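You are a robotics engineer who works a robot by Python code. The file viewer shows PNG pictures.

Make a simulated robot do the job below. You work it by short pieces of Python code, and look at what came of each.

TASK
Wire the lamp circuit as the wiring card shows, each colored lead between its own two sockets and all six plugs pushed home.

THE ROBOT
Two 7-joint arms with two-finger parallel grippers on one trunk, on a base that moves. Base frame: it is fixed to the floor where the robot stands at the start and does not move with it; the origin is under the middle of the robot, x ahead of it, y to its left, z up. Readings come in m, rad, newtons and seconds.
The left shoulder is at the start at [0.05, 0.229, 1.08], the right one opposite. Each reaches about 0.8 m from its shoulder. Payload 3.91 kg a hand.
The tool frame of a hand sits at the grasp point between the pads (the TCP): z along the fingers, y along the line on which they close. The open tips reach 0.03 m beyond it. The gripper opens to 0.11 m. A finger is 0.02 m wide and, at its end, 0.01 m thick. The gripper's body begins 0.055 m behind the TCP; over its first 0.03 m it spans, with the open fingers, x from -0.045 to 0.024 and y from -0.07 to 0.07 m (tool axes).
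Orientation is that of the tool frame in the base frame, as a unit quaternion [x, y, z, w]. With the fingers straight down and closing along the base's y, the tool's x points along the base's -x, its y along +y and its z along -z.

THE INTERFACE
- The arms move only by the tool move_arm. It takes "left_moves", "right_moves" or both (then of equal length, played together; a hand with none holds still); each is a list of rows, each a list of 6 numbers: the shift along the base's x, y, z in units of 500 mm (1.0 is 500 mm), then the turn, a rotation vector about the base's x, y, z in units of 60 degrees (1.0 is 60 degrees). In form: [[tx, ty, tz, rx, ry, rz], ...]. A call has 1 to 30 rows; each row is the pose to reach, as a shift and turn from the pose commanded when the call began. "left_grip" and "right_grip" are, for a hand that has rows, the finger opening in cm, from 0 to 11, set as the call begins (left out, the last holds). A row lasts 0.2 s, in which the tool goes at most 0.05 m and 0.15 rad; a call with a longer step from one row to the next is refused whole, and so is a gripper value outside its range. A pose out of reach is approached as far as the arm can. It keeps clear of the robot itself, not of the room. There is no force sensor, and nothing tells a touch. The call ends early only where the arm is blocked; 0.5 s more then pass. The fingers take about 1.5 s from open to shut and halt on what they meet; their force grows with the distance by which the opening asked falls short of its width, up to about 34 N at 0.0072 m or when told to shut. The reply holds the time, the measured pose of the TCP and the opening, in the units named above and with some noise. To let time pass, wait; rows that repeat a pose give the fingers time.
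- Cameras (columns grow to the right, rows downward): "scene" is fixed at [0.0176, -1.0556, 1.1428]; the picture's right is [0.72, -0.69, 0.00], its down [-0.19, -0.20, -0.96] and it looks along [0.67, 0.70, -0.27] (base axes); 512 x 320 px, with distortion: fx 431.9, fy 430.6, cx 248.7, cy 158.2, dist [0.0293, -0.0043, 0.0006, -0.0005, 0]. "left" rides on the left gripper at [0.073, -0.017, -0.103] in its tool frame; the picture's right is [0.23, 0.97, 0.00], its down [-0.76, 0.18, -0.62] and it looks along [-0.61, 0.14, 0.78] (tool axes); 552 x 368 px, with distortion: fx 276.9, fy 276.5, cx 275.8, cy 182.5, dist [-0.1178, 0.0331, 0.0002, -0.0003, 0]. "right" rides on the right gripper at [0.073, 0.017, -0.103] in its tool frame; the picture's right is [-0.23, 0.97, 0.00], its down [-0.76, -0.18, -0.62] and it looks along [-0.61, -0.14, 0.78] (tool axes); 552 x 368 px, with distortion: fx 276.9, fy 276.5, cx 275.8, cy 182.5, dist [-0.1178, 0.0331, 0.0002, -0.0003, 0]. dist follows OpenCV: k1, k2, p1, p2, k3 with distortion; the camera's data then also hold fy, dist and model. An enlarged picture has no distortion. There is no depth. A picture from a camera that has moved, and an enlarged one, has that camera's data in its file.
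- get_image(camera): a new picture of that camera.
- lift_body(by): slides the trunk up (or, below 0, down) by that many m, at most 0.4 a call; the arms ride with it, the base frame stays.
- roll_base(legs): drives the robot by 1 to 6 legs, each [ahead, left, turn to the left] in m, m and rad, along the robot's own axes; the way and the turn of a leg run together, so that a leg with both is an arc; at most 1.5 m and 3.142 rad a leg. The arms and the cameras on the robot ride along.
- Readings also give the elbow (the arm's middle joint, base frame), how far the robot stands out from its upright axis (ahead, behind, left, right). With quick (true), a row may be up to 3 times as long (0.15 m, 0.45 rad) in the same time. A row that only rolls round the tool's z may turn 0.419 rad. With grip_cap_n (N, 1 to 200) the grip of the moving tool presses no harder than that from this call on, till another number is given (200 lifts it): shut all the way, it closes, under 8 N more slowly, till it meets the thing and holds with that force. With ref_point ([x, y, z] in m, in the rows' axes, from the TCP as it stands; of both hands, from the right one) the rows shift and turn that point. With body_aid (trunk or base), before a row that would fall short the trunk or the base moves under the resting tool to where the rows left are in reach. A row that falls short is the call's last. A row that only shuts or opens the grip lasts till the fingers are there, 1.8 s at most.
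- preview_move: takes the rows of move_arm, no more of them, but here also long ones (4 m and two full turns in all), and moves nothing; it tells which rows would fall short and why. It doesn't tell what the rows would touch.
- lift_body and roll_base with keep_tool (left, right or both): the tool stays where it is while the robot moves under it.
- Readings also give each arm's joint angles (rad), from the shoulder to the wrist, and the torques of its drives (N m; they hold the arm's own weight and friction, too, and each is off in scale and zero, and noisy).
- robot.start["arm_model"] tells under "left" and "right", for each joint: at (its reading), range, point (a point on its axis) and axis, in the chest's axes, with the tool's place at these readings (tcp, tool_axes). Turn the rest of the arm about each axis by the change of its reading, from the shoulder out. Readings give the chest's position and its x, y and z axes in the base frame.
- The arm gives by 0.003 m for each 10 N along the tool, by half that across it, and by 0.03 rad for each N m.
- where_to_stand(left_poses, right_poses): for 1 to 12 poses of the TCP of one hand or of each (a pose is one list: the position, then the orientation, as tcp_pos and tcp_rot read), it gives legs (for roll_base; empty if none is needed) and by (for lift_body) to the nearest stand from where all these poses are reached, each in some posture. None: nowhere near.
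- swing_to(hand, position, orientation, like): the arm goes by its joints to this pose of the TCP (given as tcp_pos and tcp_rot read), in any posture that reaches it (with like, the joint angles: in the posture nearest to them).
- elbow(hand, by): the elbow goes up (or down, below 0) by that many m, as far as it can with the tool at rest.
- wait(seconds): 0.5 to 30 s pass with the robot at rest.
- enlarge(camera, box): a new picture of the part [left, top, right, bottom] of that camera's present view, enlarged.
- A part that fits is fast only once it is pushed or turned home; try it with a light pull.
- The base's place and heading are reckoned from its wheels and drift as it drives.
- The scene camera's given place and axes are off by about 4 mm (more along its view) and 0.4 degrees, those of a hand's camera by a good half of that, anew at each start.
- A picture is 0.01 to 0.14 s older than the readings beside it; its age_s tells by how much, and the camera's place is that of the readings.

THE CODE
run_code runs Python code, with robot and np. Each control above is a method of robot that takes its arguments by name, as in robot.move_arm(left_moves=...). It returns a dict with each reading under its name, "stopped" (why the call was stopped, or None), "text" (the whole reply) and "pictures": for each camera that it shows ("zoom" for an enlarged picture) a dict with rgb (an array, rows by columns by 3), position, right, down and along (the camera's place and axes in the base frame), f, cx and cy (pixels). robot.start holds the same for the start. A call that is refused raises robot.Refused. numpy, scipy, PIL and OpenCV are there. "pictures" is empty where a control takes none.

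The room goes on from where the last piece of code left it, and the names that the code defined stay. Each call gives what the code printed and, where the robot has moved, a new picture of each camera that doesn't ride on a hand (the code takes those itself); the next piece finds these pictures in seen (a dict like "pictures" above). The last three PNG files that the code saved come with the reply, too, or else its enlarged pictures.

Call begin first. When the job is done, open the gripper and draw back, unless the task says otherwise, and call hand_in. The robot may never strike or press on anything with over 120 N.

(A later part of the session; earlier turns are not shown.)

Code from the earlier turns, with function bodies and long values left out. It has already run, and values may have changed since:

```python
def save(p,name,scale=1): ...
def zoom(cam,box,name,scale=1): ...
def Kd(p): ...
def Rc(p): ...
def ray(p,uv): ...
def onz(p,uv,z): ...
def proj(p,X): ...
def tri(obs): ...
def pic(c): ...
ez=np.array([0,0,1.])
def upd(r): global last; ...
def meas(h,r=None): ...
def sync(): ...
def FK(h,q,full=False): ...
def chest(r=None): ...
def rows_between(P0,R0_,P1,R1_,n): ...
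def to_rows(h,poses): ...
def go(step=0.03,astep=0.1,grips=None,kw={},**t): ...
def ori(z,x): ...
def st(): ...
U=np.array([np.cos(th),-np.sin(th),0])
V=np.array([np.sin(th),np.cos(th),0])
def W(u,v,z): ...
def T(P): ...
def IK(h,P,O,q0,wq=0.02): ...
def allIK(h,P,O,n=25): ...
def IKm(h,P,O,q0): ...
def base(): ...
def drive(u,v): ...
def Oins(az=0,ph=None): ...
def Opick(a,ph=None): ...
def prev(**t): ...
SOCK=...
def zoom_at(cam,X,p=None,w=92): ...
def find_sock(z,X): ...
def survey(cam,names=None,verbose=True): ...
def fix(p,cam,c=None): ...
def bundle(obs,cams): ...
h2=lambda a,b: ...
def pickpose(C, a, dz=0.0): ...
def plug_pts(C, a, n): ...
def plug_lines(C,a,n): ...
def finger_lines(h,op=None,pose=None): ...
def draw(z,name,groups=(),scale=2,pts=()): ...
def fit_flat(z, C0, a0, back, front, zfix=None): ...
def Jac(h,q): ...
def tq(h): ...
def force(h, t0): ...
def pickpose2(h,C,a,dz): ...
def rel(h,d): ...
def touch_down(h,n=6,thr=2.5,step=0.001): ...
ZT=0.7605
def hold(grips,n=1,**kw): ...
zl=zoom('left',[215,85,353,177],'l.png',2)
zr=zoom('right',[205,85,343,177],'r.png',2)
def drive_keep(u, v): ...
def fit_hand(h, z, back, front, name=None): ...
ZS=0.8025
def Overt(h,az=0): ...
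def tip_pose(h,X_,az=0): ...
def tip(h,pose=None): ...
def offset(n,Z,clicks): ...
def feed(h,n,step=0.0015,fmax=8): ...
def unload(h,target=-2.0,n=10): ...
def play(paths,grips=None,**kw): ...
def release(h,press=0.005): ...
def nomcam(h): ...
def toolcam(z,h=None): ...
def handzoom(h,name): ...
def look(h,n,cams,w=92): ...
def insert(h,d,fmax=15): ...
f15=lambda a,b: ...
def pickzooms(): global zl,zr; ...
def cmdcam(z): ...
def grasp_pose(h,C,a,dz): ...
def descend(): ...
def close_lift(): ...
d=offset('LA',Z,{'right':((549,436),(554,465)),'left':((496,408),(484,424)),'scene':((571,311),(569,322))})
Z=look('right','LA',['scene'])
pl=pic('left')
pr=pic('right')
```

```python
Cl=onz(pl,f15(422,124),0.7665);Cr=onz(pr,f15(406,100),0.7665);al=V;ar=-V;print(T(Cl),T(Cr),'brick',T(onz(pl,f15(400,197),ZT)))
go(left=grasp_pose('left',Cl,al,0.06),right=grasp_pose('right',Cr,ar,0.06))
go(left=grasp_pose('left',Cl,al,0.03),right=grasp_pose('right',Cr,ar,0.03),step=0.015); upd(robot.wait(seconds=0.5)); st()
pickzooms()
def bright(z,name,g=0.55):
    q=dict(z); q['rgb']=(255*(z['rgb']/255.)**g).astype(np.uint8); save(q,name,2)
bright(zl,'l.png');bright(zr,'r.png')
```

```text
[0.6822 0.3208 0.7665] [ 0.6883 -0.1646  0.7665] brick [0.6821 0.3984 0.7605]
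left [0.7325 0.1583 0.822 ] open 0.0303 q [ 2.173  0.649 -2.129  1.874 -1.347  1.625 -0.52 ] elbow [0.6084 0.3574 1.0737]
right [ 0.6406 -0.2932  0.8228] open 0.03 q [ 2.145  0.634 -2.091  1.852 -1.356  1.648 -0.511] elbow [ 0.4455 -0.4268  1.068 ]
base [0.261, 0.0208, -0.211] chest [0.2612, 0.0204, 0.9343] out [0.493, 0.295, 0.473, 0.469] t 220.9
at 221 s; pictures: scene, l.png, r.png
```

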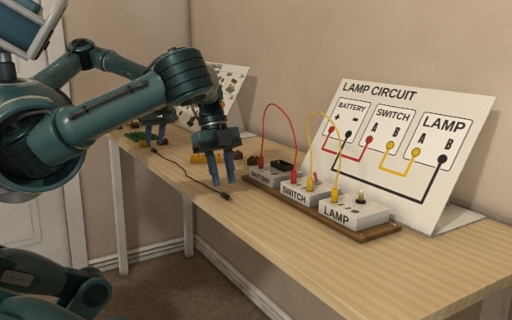

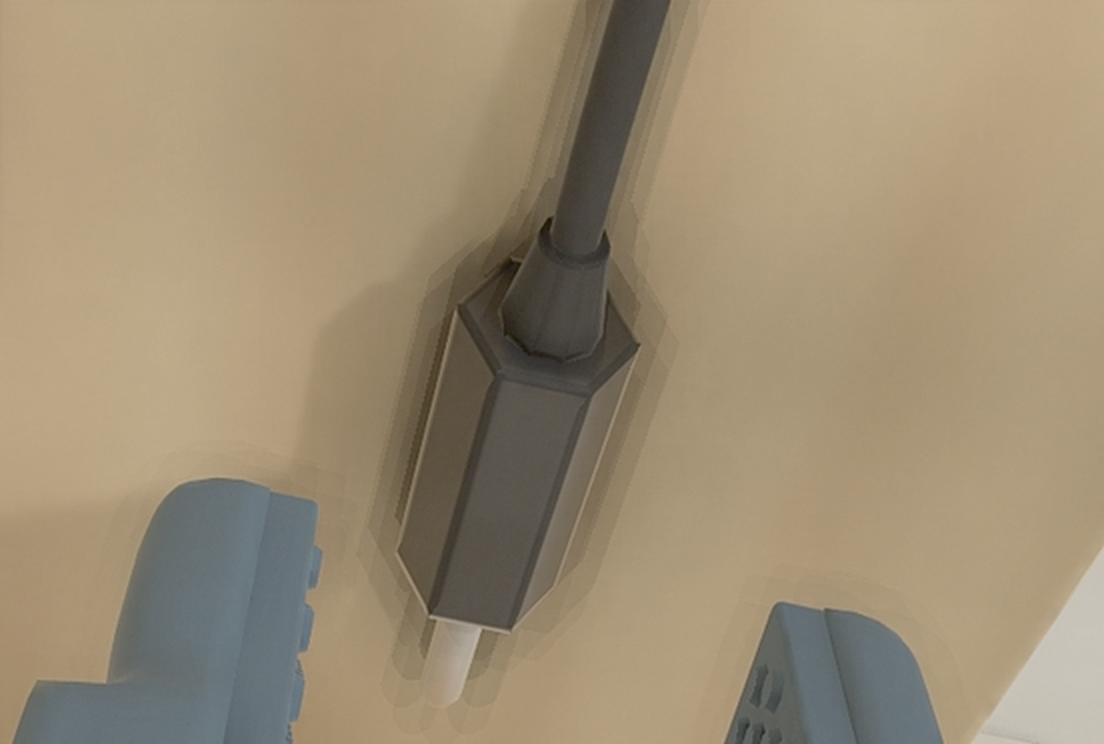

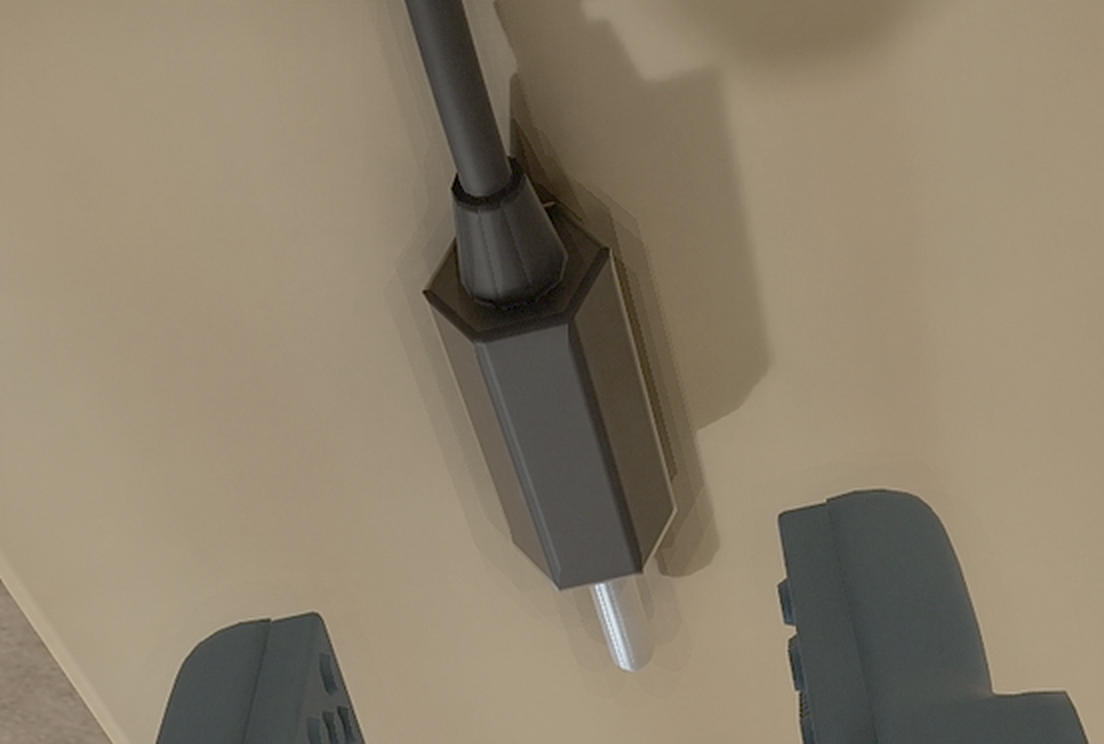

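```python
Cl,al=fit_flat(cmdcam(zl),Cl,al,[(457,307),(497,375),(589,396),(640,345)],[(397,552),(429,617),(511,632),(555,586)])
Cr,ar=fit_flat(cmdcam(zr),Cr,ar,[(423,292),(476,342),(570,322),(611,250)],[(513,541),(559,590),(642,573),(676,509)])
descend()
```

```text
C [0.682  0.3273 0.7645] a [-0.0114  0.9999  0.    ] rms px 0.65
C [ 0.6883 -0.1672  0.7637] a [ 0.003 -1.     0.   ] rms px 0.87
right 0 [ 0.6887 -0.1559  0.7922] [-0.5 -0.3  2.3]
right 1 [ 0.6887 -0.1559  0.7922] [-1.  -0.9  5. ]
True
left 0 [0.6826 0.3136 0.7924] [-0.   0.4  1.5]
left 1 [0.6827 0.3136 0.7924] [-1.1  1.2  6.7]
True
at 226 s; pictures: scene, l.png, r.png
```

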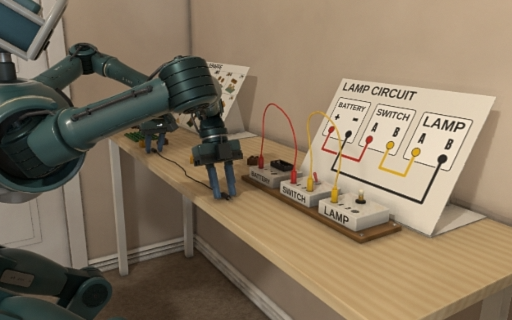

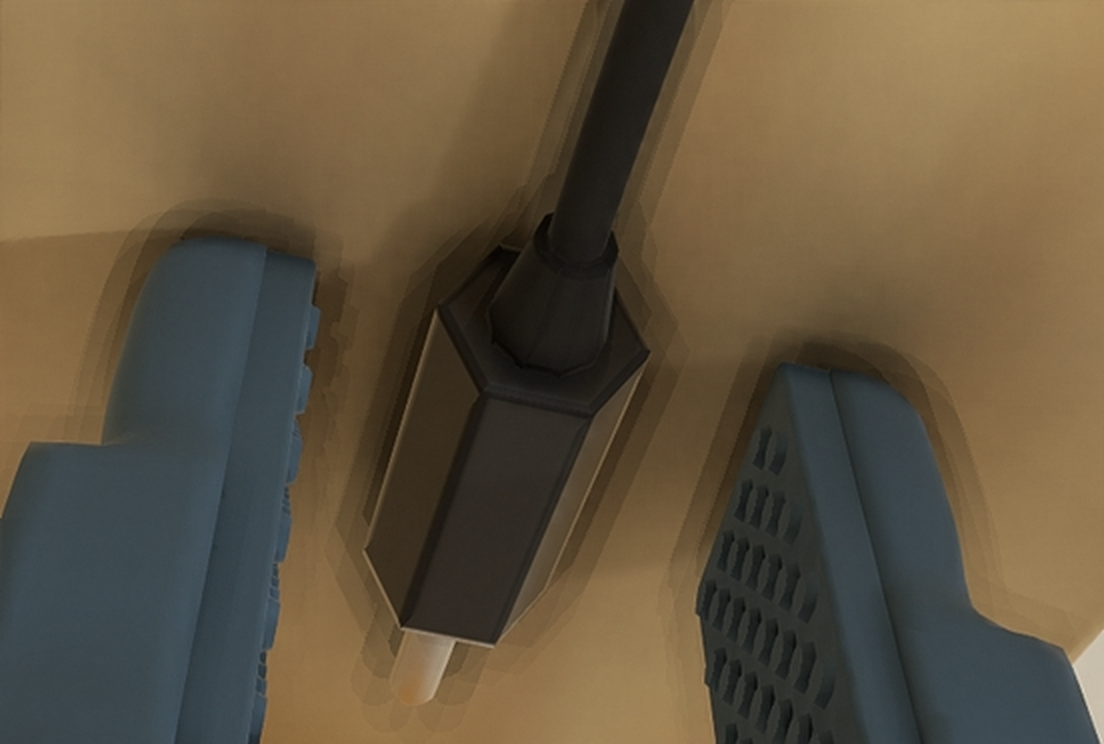

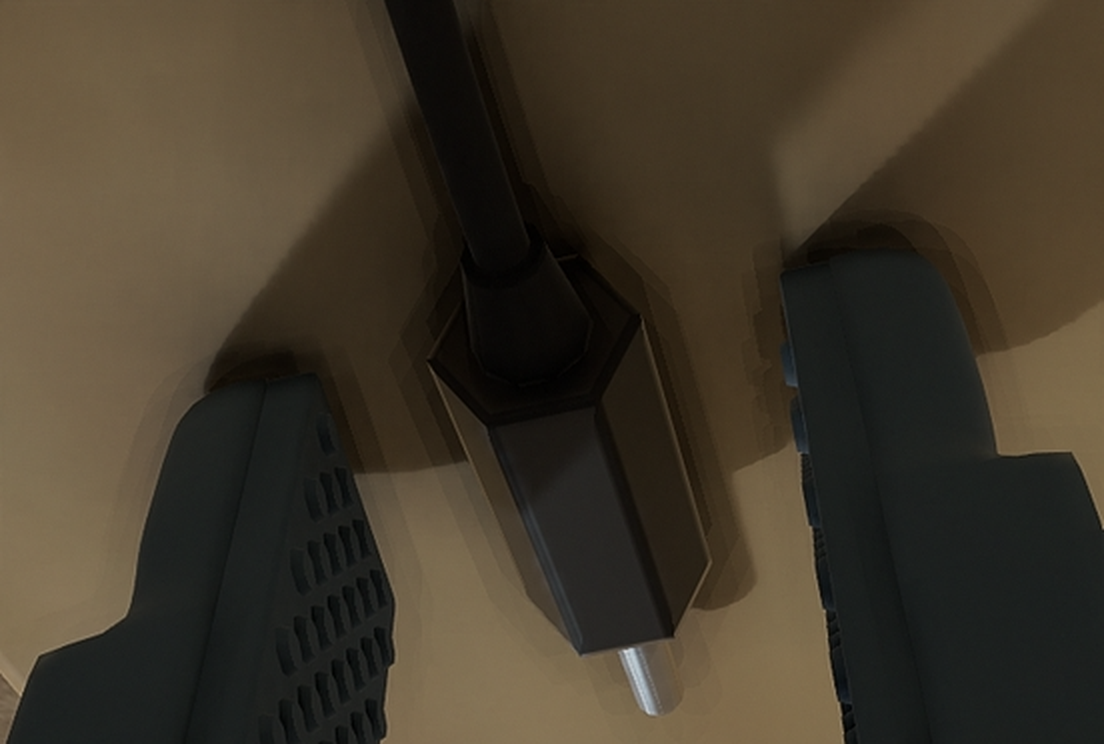

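```python
go(left=rel('left',W(0,-0.002,0.0005)),right=rel('right',W(0,0.001,0.0002)))
close_lift()
go(left=(W(0.69,0.28,0.93),Opick(V)),right=(W(0.69,-0.13,0.93),Opick(-V)))
go(left=(W(0.705,0.215,0.93),Oins()),right=(W(0.705,-0.065,0.93),Oins())); st()
hl=handzoom('left','l.png');hr=handzoom('right','r.png');bright(hl,'l.png');bright(hr,'r.png')
```

```text
0.0126 0.0126
left [0.7298 0.1525 0.9125] open 0.0126 q [ 2.323  0.62  -2.059  1.768 -1.203  1.789 -0.602] elbow [0.5885 0.3529 1.1088]
right [ 0.6428 -0.2854  0.912 ] open 0.0126 q [ 2.281  0.597 -2.012  1.738 -1.22   1.806 -0.602] elbow [ 0.4317 -0.4146  1.1031]
base [0.2609, 0.0208, -0.211] chest [0.2615, 0.0193, 0.9354] out [0.493, 0.295, 0.465, 0.458] t 232.8
left [0.7337 0.0624 0.9311] open 0.0126 q [ 2.279  0.749 -2.     2.421 -2.382  1.391  1.833] elbow [0.5806 0.3863 1.0859]
right [ 0.6756 -0.2126  0.9324] open 0.0126 q [ 2.248  0.757 -1.974  2.417 -2.4    1.403  1.813] elbow [ 0.4054 -0.4477  1.0775]
base [0.261, 0.0208, -0.211] chest [0.2616, 0.0191, 0.935] out [0.487, 0.295, 0.495, 0.496] t 238.1
at 238 s; pictures: scene, l.png, r.png
```

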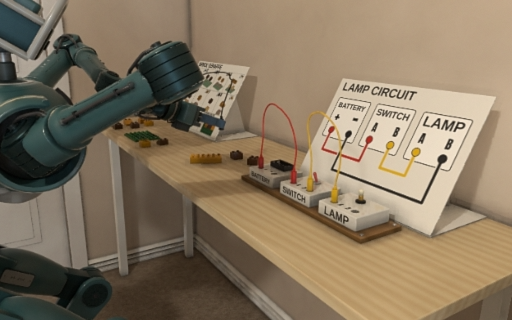

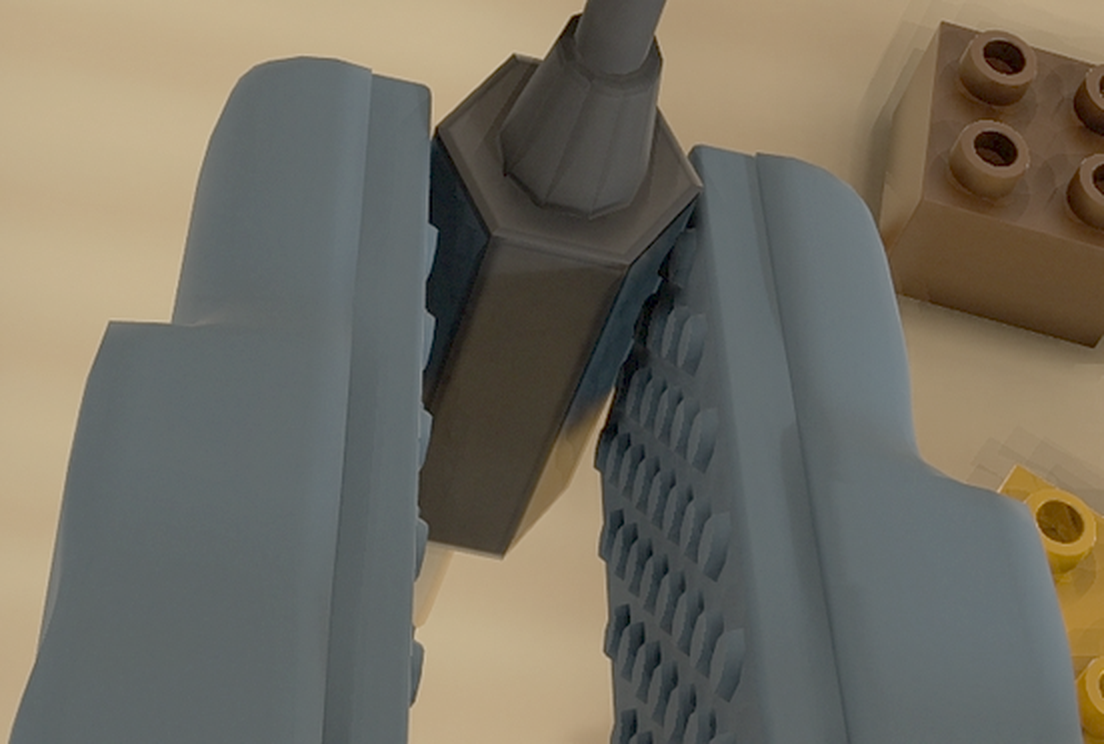

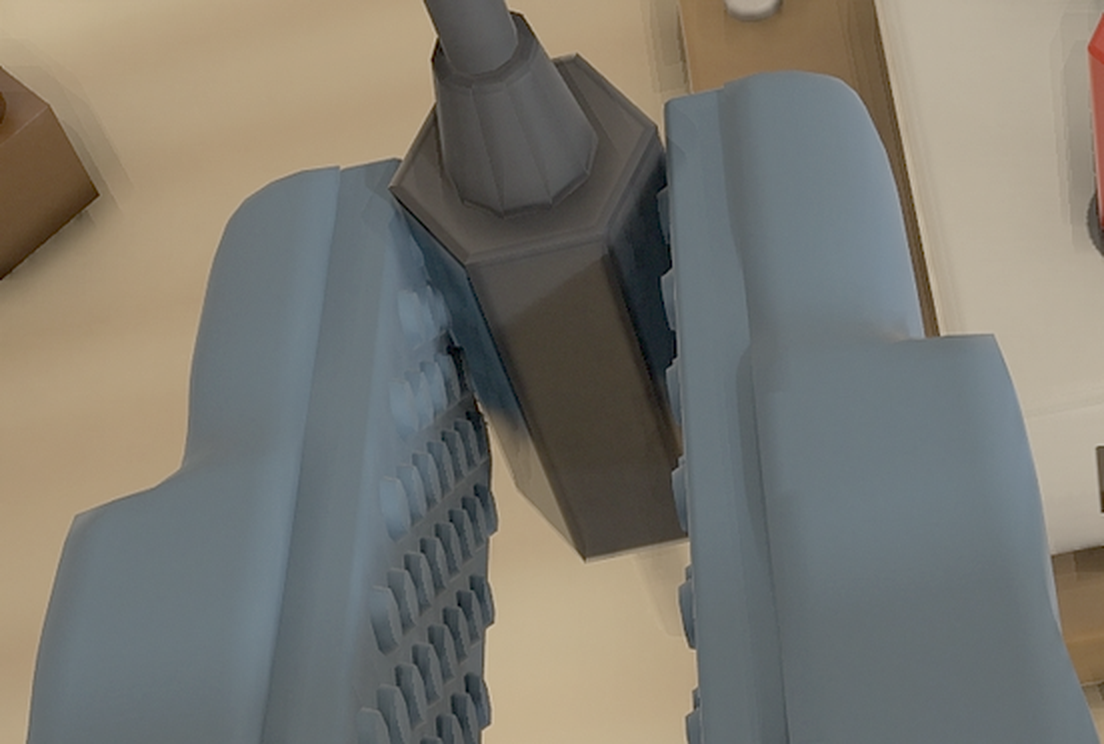

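```python
fit_hand('left',hl,[(435,127),(492,235),(627,266),(702,188),None,(513,54)],[None,None,(502,557),(567,486)])
fit_hand('right',hr,[(389,187),(467,265),(606,240),(658,126),(577,54)],[(518,488),(585,560)])
drive_keep(0.27,-0.265)
pl=pic('left');pr=pic('right')
survey('left',['B-','LB']);survey('right',['B-','LB'])
save(pl,'l.png',1.5);save(pr,'r.png',1.5)
```

```text
left C [-0.0015  0.0019  0.028 ] a [-0.9256 -0.0061  0.3784] pitch 22.2 yaw -0.3 n [ 0.0102 -0.9999  0.0088] tip [-0.0311  0.0017  0.0401] rms 0.27
right C [-0.0017  0.0008  0.027 ] a [-0.9248  0.0059  0.3804] pitch 22.4 yaw 0.3 n [-0.0118 -0.9998 -0.0131] tip [-0.0313  0.001   0.0392] rms 0.74
left [ 0.6813 -0.2732  0.931 ] open 0.0126 q [ 2.279  0.749 -2.     2.421 -2.381  1.389  1.829] elbow [0.535  0.0553 1.0849]
right [ 0.6232 -0.547   0.9311] open 0.0126 q [ 2.248  0.757 -1.974  2.417 -2.398  1.401  1.812] elbow [ 0.3529 -0.783   1.0776]
base [0.2065, -0.3134, -0.215] chest [0.2095, -0.3136, 0.9365] out [0.486, 0.295, 0.495, 0.496] t 242.4
base uv [ 0.2674 -0.2633  0.    ]
right LB [ 0.8268 -0.4509  0.8025] 0.0083
at 242 s; pictures: scene, l.png, r.png
```

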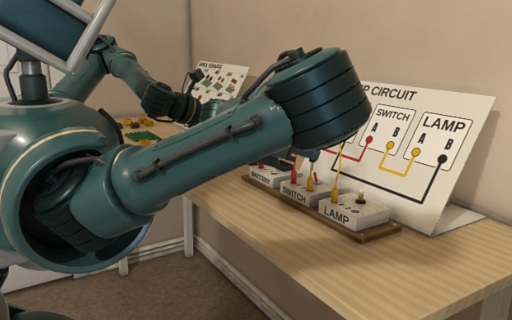

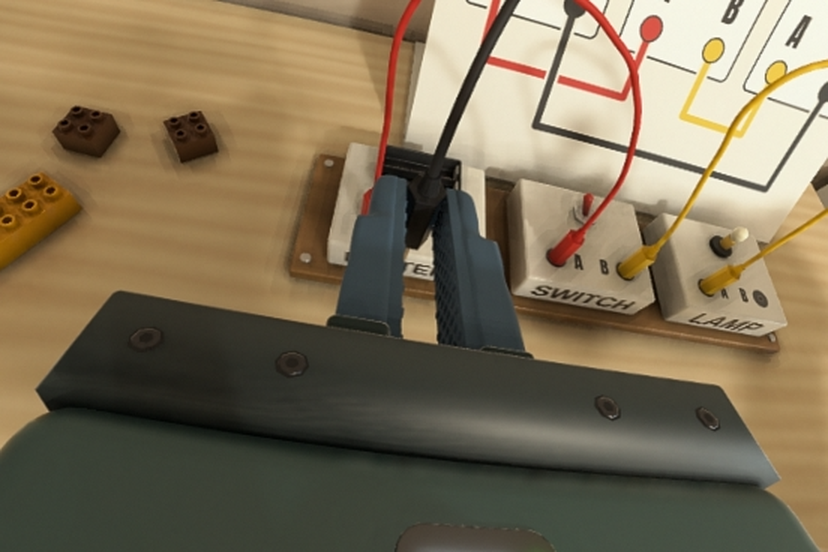

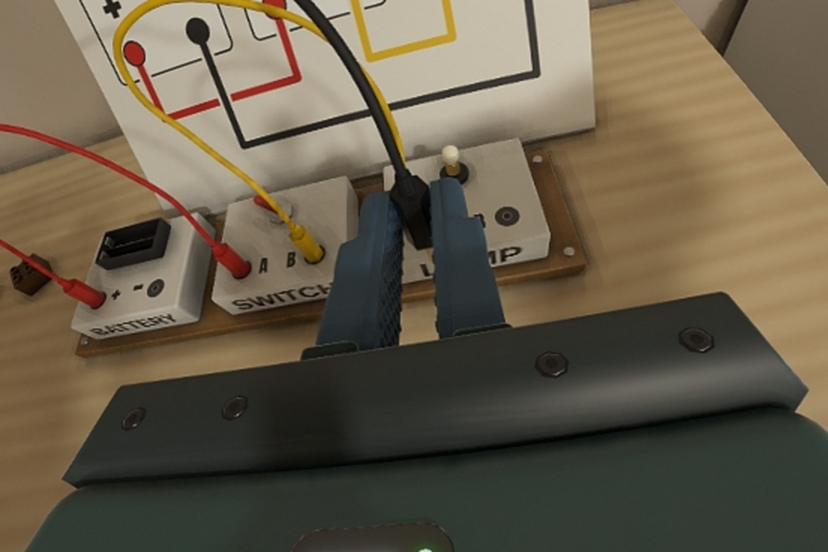

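```python
print(T(onz(pr,f15(156,287),ZS)),T(onz(pl,f15(761,298),ZS)))
for n,v in zip(['B+','B-','SA','SB','LA','LB'],[-0.119,-0.179,-0.259,-0.319,-0.399,-0.459]): SOCK[n]=W(0.8275,v+0.008,ZS)
P,O=tip_pose('left',SOCK['B-']+ez*0.02)
go(left=(P-U*0.055,O),right=(W(0.735,-0.39,0.895),Oins()))
go(left=(P,O),step=0.01)
go(left=tip_pose('left',SOCK['B-']+ez*0.011),step=0.005)
go(left=tip_pose('left',SOCK['B-']+ez*0.005),step=0.005); upd(robot.wait(seconds=0.5)); st()
save(pic('right'),'r.png',1.5)
Z=look('left','B-',['left','right'])
```

```text
[ 0.8249 -0.1704  0.8025] [ 0.8291 -0.4543  0.8025]
left [ 0.75   -0.3328  0.8512] open 0.0126 q [ 2.016  0.513 -2.091  2.115 -2.621  1.309  1.948] elbow [ 0.5848 -0.0211  1.046 ]
right [ 0.6367 -0.5354  0.8961] open 0.0126 q [ 2.135  0.675 -2.012  2.388 -2.525  1.436  1.895] elbow [ 0.3838 -0.7727  1.063 ]
base [0.2065, -0.3134, -0.215] chest [0.2104, -0.3152, 0.935] out [0.564, 0.295, 0.434, 0.477] t 247.4
own tip px [559. 383.]
at 247 s; pictures: scene, r.png, left_z.png, right_z.png
```

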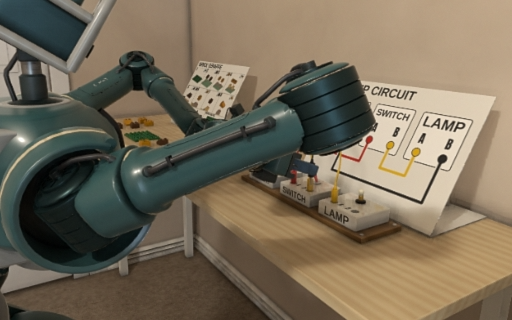

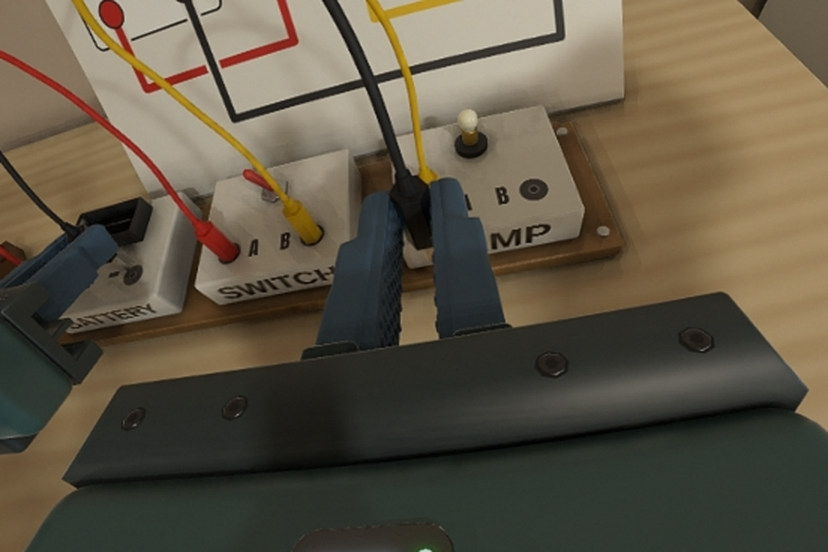

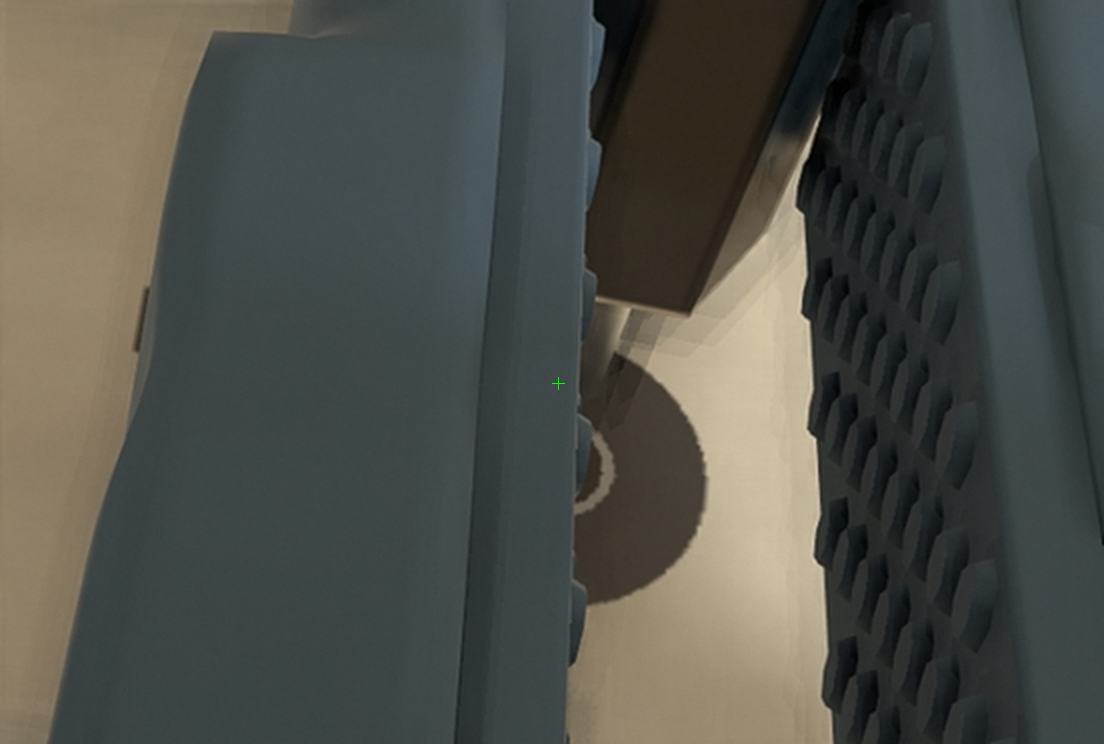

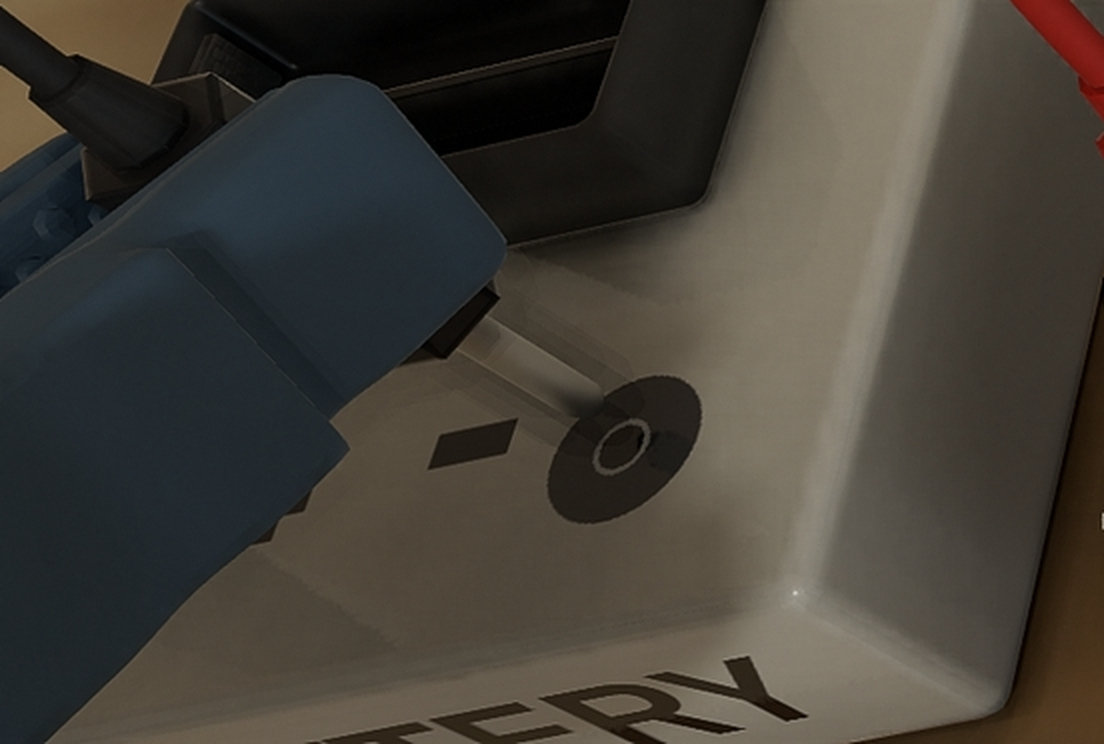

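```python
d=offset('B-',Z,{'left':((559,383),(566,469)),'right':((596,406),(622,446))})
go(left=rel('left',-d+ez*0.002)); upd(robot.wait(seconds=0.5))
Z=look('left','B-',['left','right']); bright(Z['right'],'right_z.png',0.7)
```

```text
tip - socket (u,v,z) mm [3.52 1.34 2.94] res [-0.09  0.27 -0.02 -0.51]
own tip px [547. 456.]
at 248 s; pictures: scene, left_z.png, right_z.png
```

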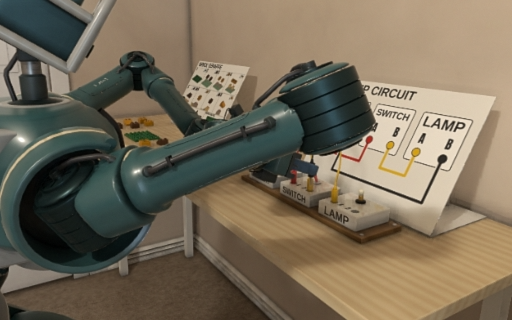

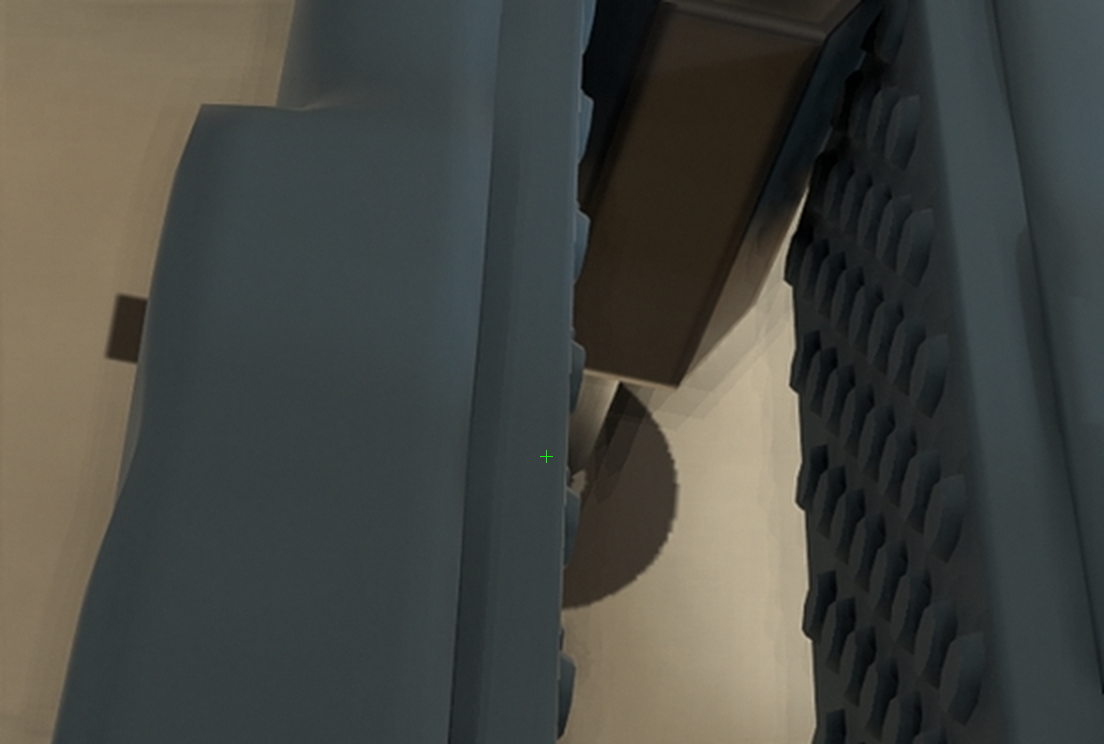

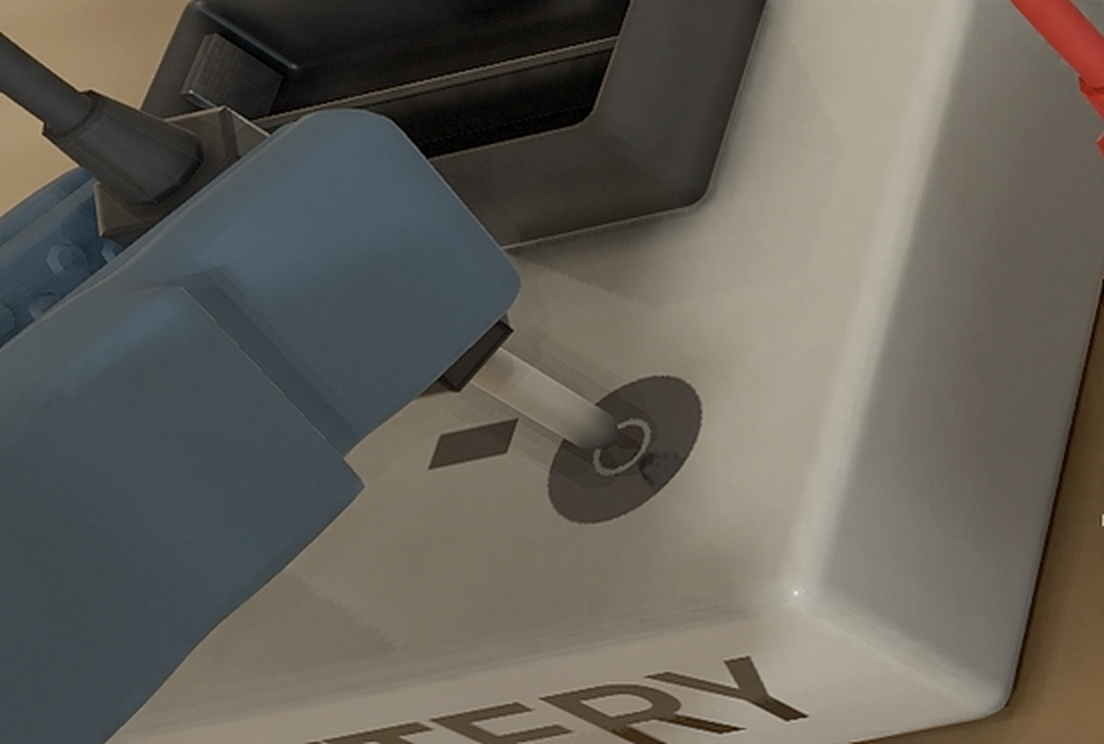

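```python
d=offset('B-',Z,{'left':((547,456),(538,477)),'right':((609,438),(622,446))})
ok=insert('left',d)
Z=look('left','B-',['left','right']); bright(Z['left'],'left_z.png',0.7)
```

```text
tip - socket (u,v,z) mm [ 0.23 -0.11  1.81] res [-0.12  0.38 -0.04 -0.73]
cmd 1.5 depth 0.9 F [-1.8  1.2  1.1] 0.0126
cmd 3.0 depth 3.0 F [-1.   1.1  1. ] 0.0126
cmd 4.5 depth 4.2 F [-1.5  1.4  2.9] 0.0126
cmd 6.0 depth 5.9 F [ 2.8 -0.   1.9] 0.0126
cmd 7.5 depth 5.9 F [2.6 1.  3.2] 0.0126
cmd 9.0 depth 7.7 F [1.4 0.5 3.1] 0.0126
cmd 10.5 depth 8.2 F [-0.8  1.9  5.7] 0.0126
cmd 12.0 depth 11.6 F [ 2.2 -0.4  4. ] 0.0126
cmd 13.5 depth 12.7 F [0.9 0.3 4. ] 0.0126
cmd 15.0 depth 13.9 F [0.9 0.9 5.1] 0.0126
cmd 16.5 depth 14.2 F [0.6 0.5 6.2] 0.0126
cmd 18.0 depth 16.0 F [-0.3  1.1  8.1] 0.0126
cmd 19.5 depth 16.7 F [1.1 0.9 8.9] 0.0126
cmd 21.0 depth 15.7 F [ 0.2  1.7 10.8] 0.0126
cmd 22.5 depth 19.7 F [0.7 1.9 8.9] 0.0126
cmd 24.0 depth 19.7 F [ 0.3  1.6 10. ] 0.0126
cmd 25.5 depth 19.6 F [-1.1  2.3 11.9] 0.0126
cmd 27.0 depth 19.7 F [-0.6  2.7 15.3] 0.0126
own tip px [474. 696.]
at 258 s; pictures: scene, right_z.png, left_z.png
```

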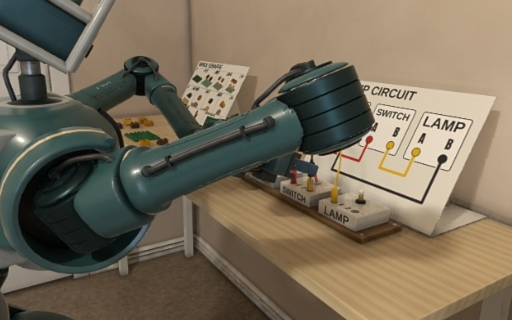

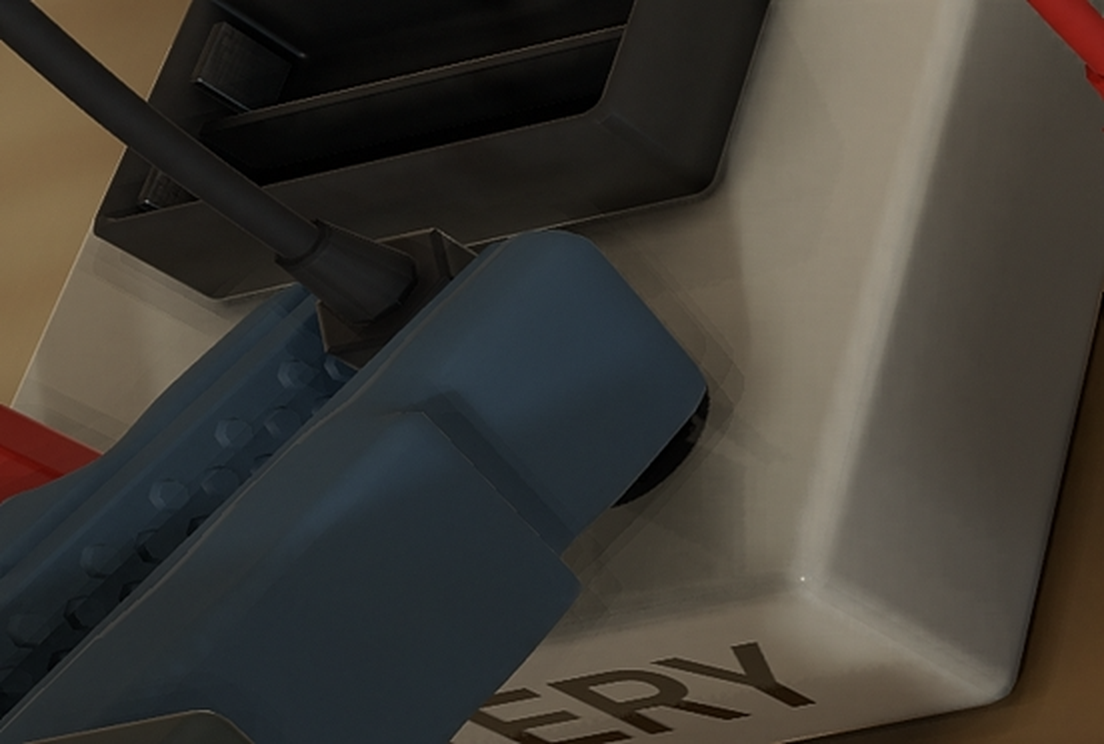

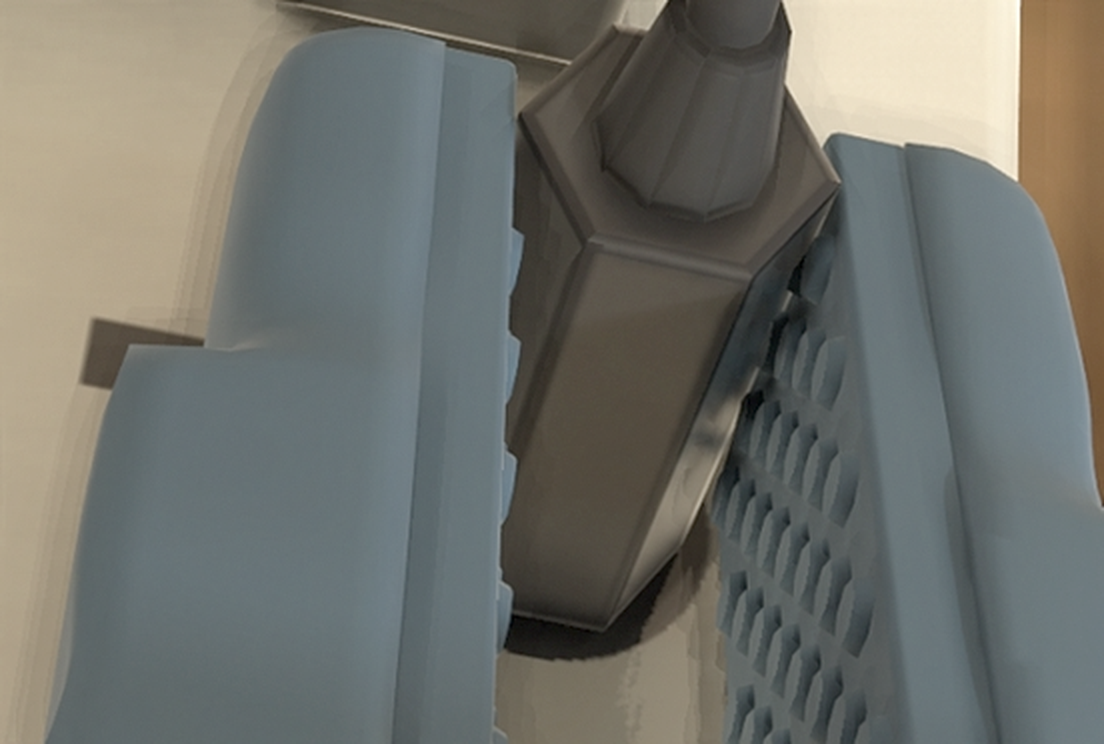

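```python
feed('left',1); unload('left',-2); release('left',0.005)
go(left=(W(0.725,-0.17,0.87),Oins()),right=(W(0.735,-0.39,0.89),Oins())); st()
save(pic('left'),'l.png',1.5)
```

```text
left cmd mm 28.5 tip-z -17.0 F [ 0.1  2.8 17. ] 0.0126
left cmd mm 25.5 tip-z -16.9 F [ 2.  2. 11.]
left cmd mm 22.5 tip-z -17.0 F [2.1 0.8 5.7]
left cmd mm 19.8 tip-z -16.9 F [1.5 0.6 3. ]
left cmd mm 18.0 tip-z -16.9 F [ 0.9 -0.  -1.9]
F [ 1.1 -0.8  5.2]
F [0.7 0.3 2.3]
left [ 0.676  -0.3171  0.8693] open 0.0286 q [ 2.089  0.524 -2.035  2.375 -2.545  1.525  2.026] elbow [ 0.5781 -0.0175  1.064 ]
right [ 0.638  -0.535   0.8911] open 0.0126 q [ 2.124  0.674 -2.019  2.388 -2.541  1.44   1.902] elbow [ 0.3896 -0.7699  1.0561]
base [0.2065, -0.3134, -0.215] chest [0.2095, -0.3137, 0.9336] out [0.497, 0.295, 0.436, 0.477] t 265.0
at 265 s; pictures: scene, l.png
```

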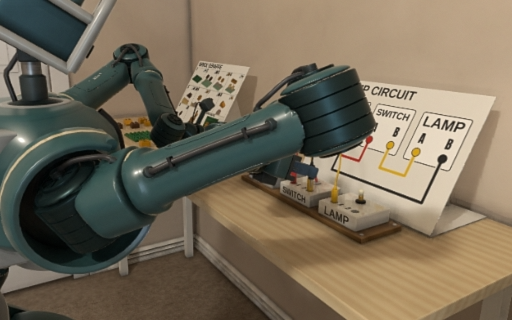

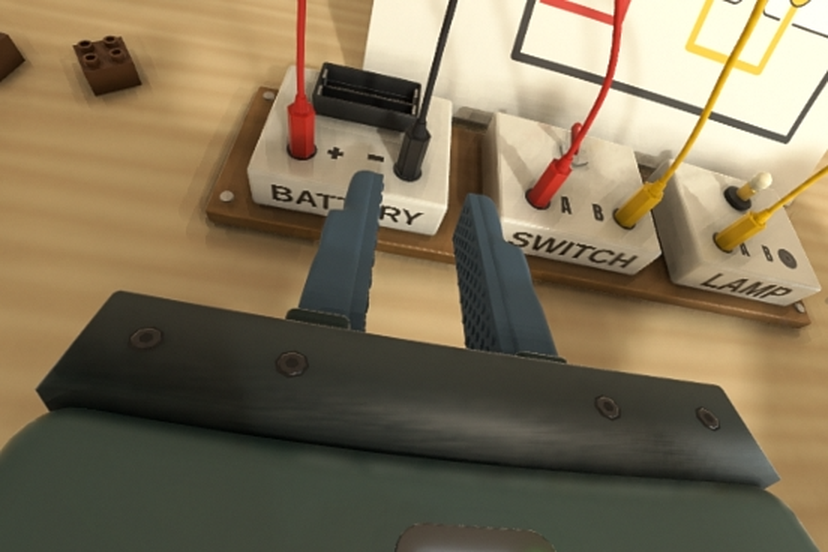

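```python
drive_keep(0.268,-0.355)
pl=pic('left');pr=pic('right')
o1=survey('left',['LB']);o2=survey('right',['LB'])
save(pl,'l.png',1.5);save(pr,'r.png',1.5)
```

```text
left [ 0.6559 -0.4073  0.8701] open 0.0286 q [ 2.089  0.522 -2.035  2.374 -2.545  1.525  2.028] elbow [ 0.5563 -0.1079  1.0653]
right [ 0.6192 -0.6237  0.8906] open 0.0126 q [ 2.124  0.674 -2.019  2.388 -2.539  1.44   1.902] elbow [ 0.3661 -0.8593  1.0603]
base [0.1907, -0.406, -0.207] chest [0.1903, -0.4044, 0.9339] out [0.497, 0.295, 0.436, 0.477] t 267.1
base uv [ 0.2713 -0.3572  0.    ]
at 267 s; pictures: scene, l.png, r.png
```

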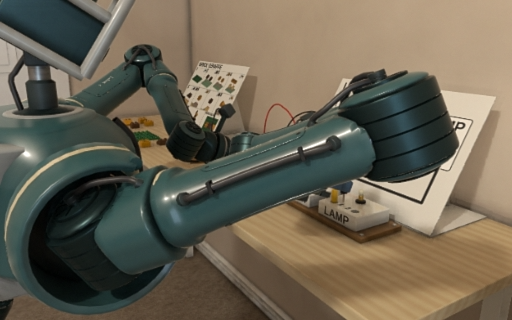

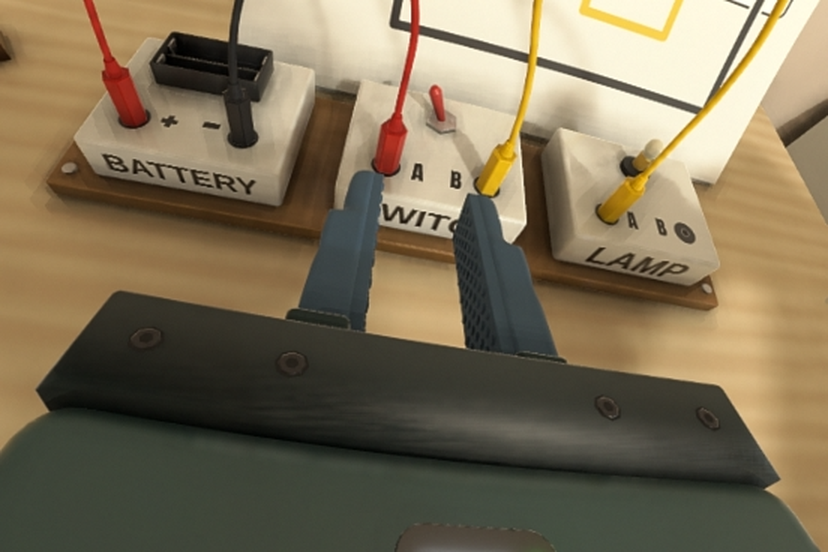

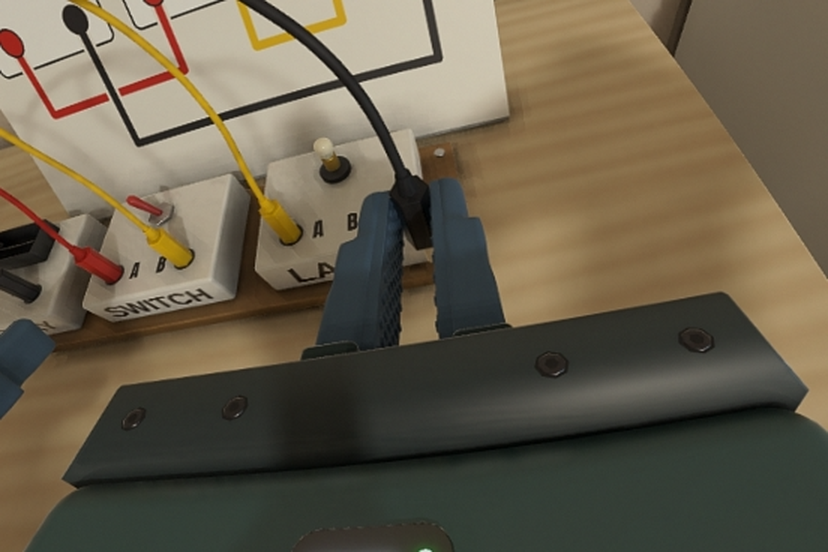

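```python
a=onz(pl,f15(685,232),ZS);b=onz(pr,f15(289,234),ZS)-V*0.06;print(T(a),T(b))
SOCK['LB']=(a+b)/2
P,O=tip_pose('right',SOCK['LB']+ez*0.025)
go(right=(P-U*0.05,O),left=(W(0.728,-0.255,0.87),Oins()))
go(right=(P,O),step=0.01)
go(right=tip_pose('right',SOCK['LB']+ez*0.012),step=0.007)
go(right=tip_pose('right',SOCK['LB']+ez*0.006),step=0.005); upd(robot.wait(seconds=0.5)); st()
Z=look('right','LB',['right','left','scene'])
```

```text
[ 0.8266 -0.4506  0.8025] [ 0.8266 -0.448   0.8025]
left [ 0.6576 -0.401   0.8686] open 0.0286 q [ 2.093  0.548 -2.042  2.382 -2.555  1.513  2.016] elbow [ 0.5539 -0.1014  1.0628]
right [ 0.6901 -0.607   0.8513] open 0.0126 q [ 1.984  0.522 -2.049  2.112 -2.625  1.328  1.915] elbow [ 0.4136 -0.8291  1.0367]
base [0.1907, -0.4061, -0.207] chest [0.19, -0.4042, 0.9351] out [0.564, 0.295, 0.443, 0.436] t 271.5
own tip px [579. 392.]
at 272 s; pictures: scene, right_z.png, left_z.png, scene_z.png
```

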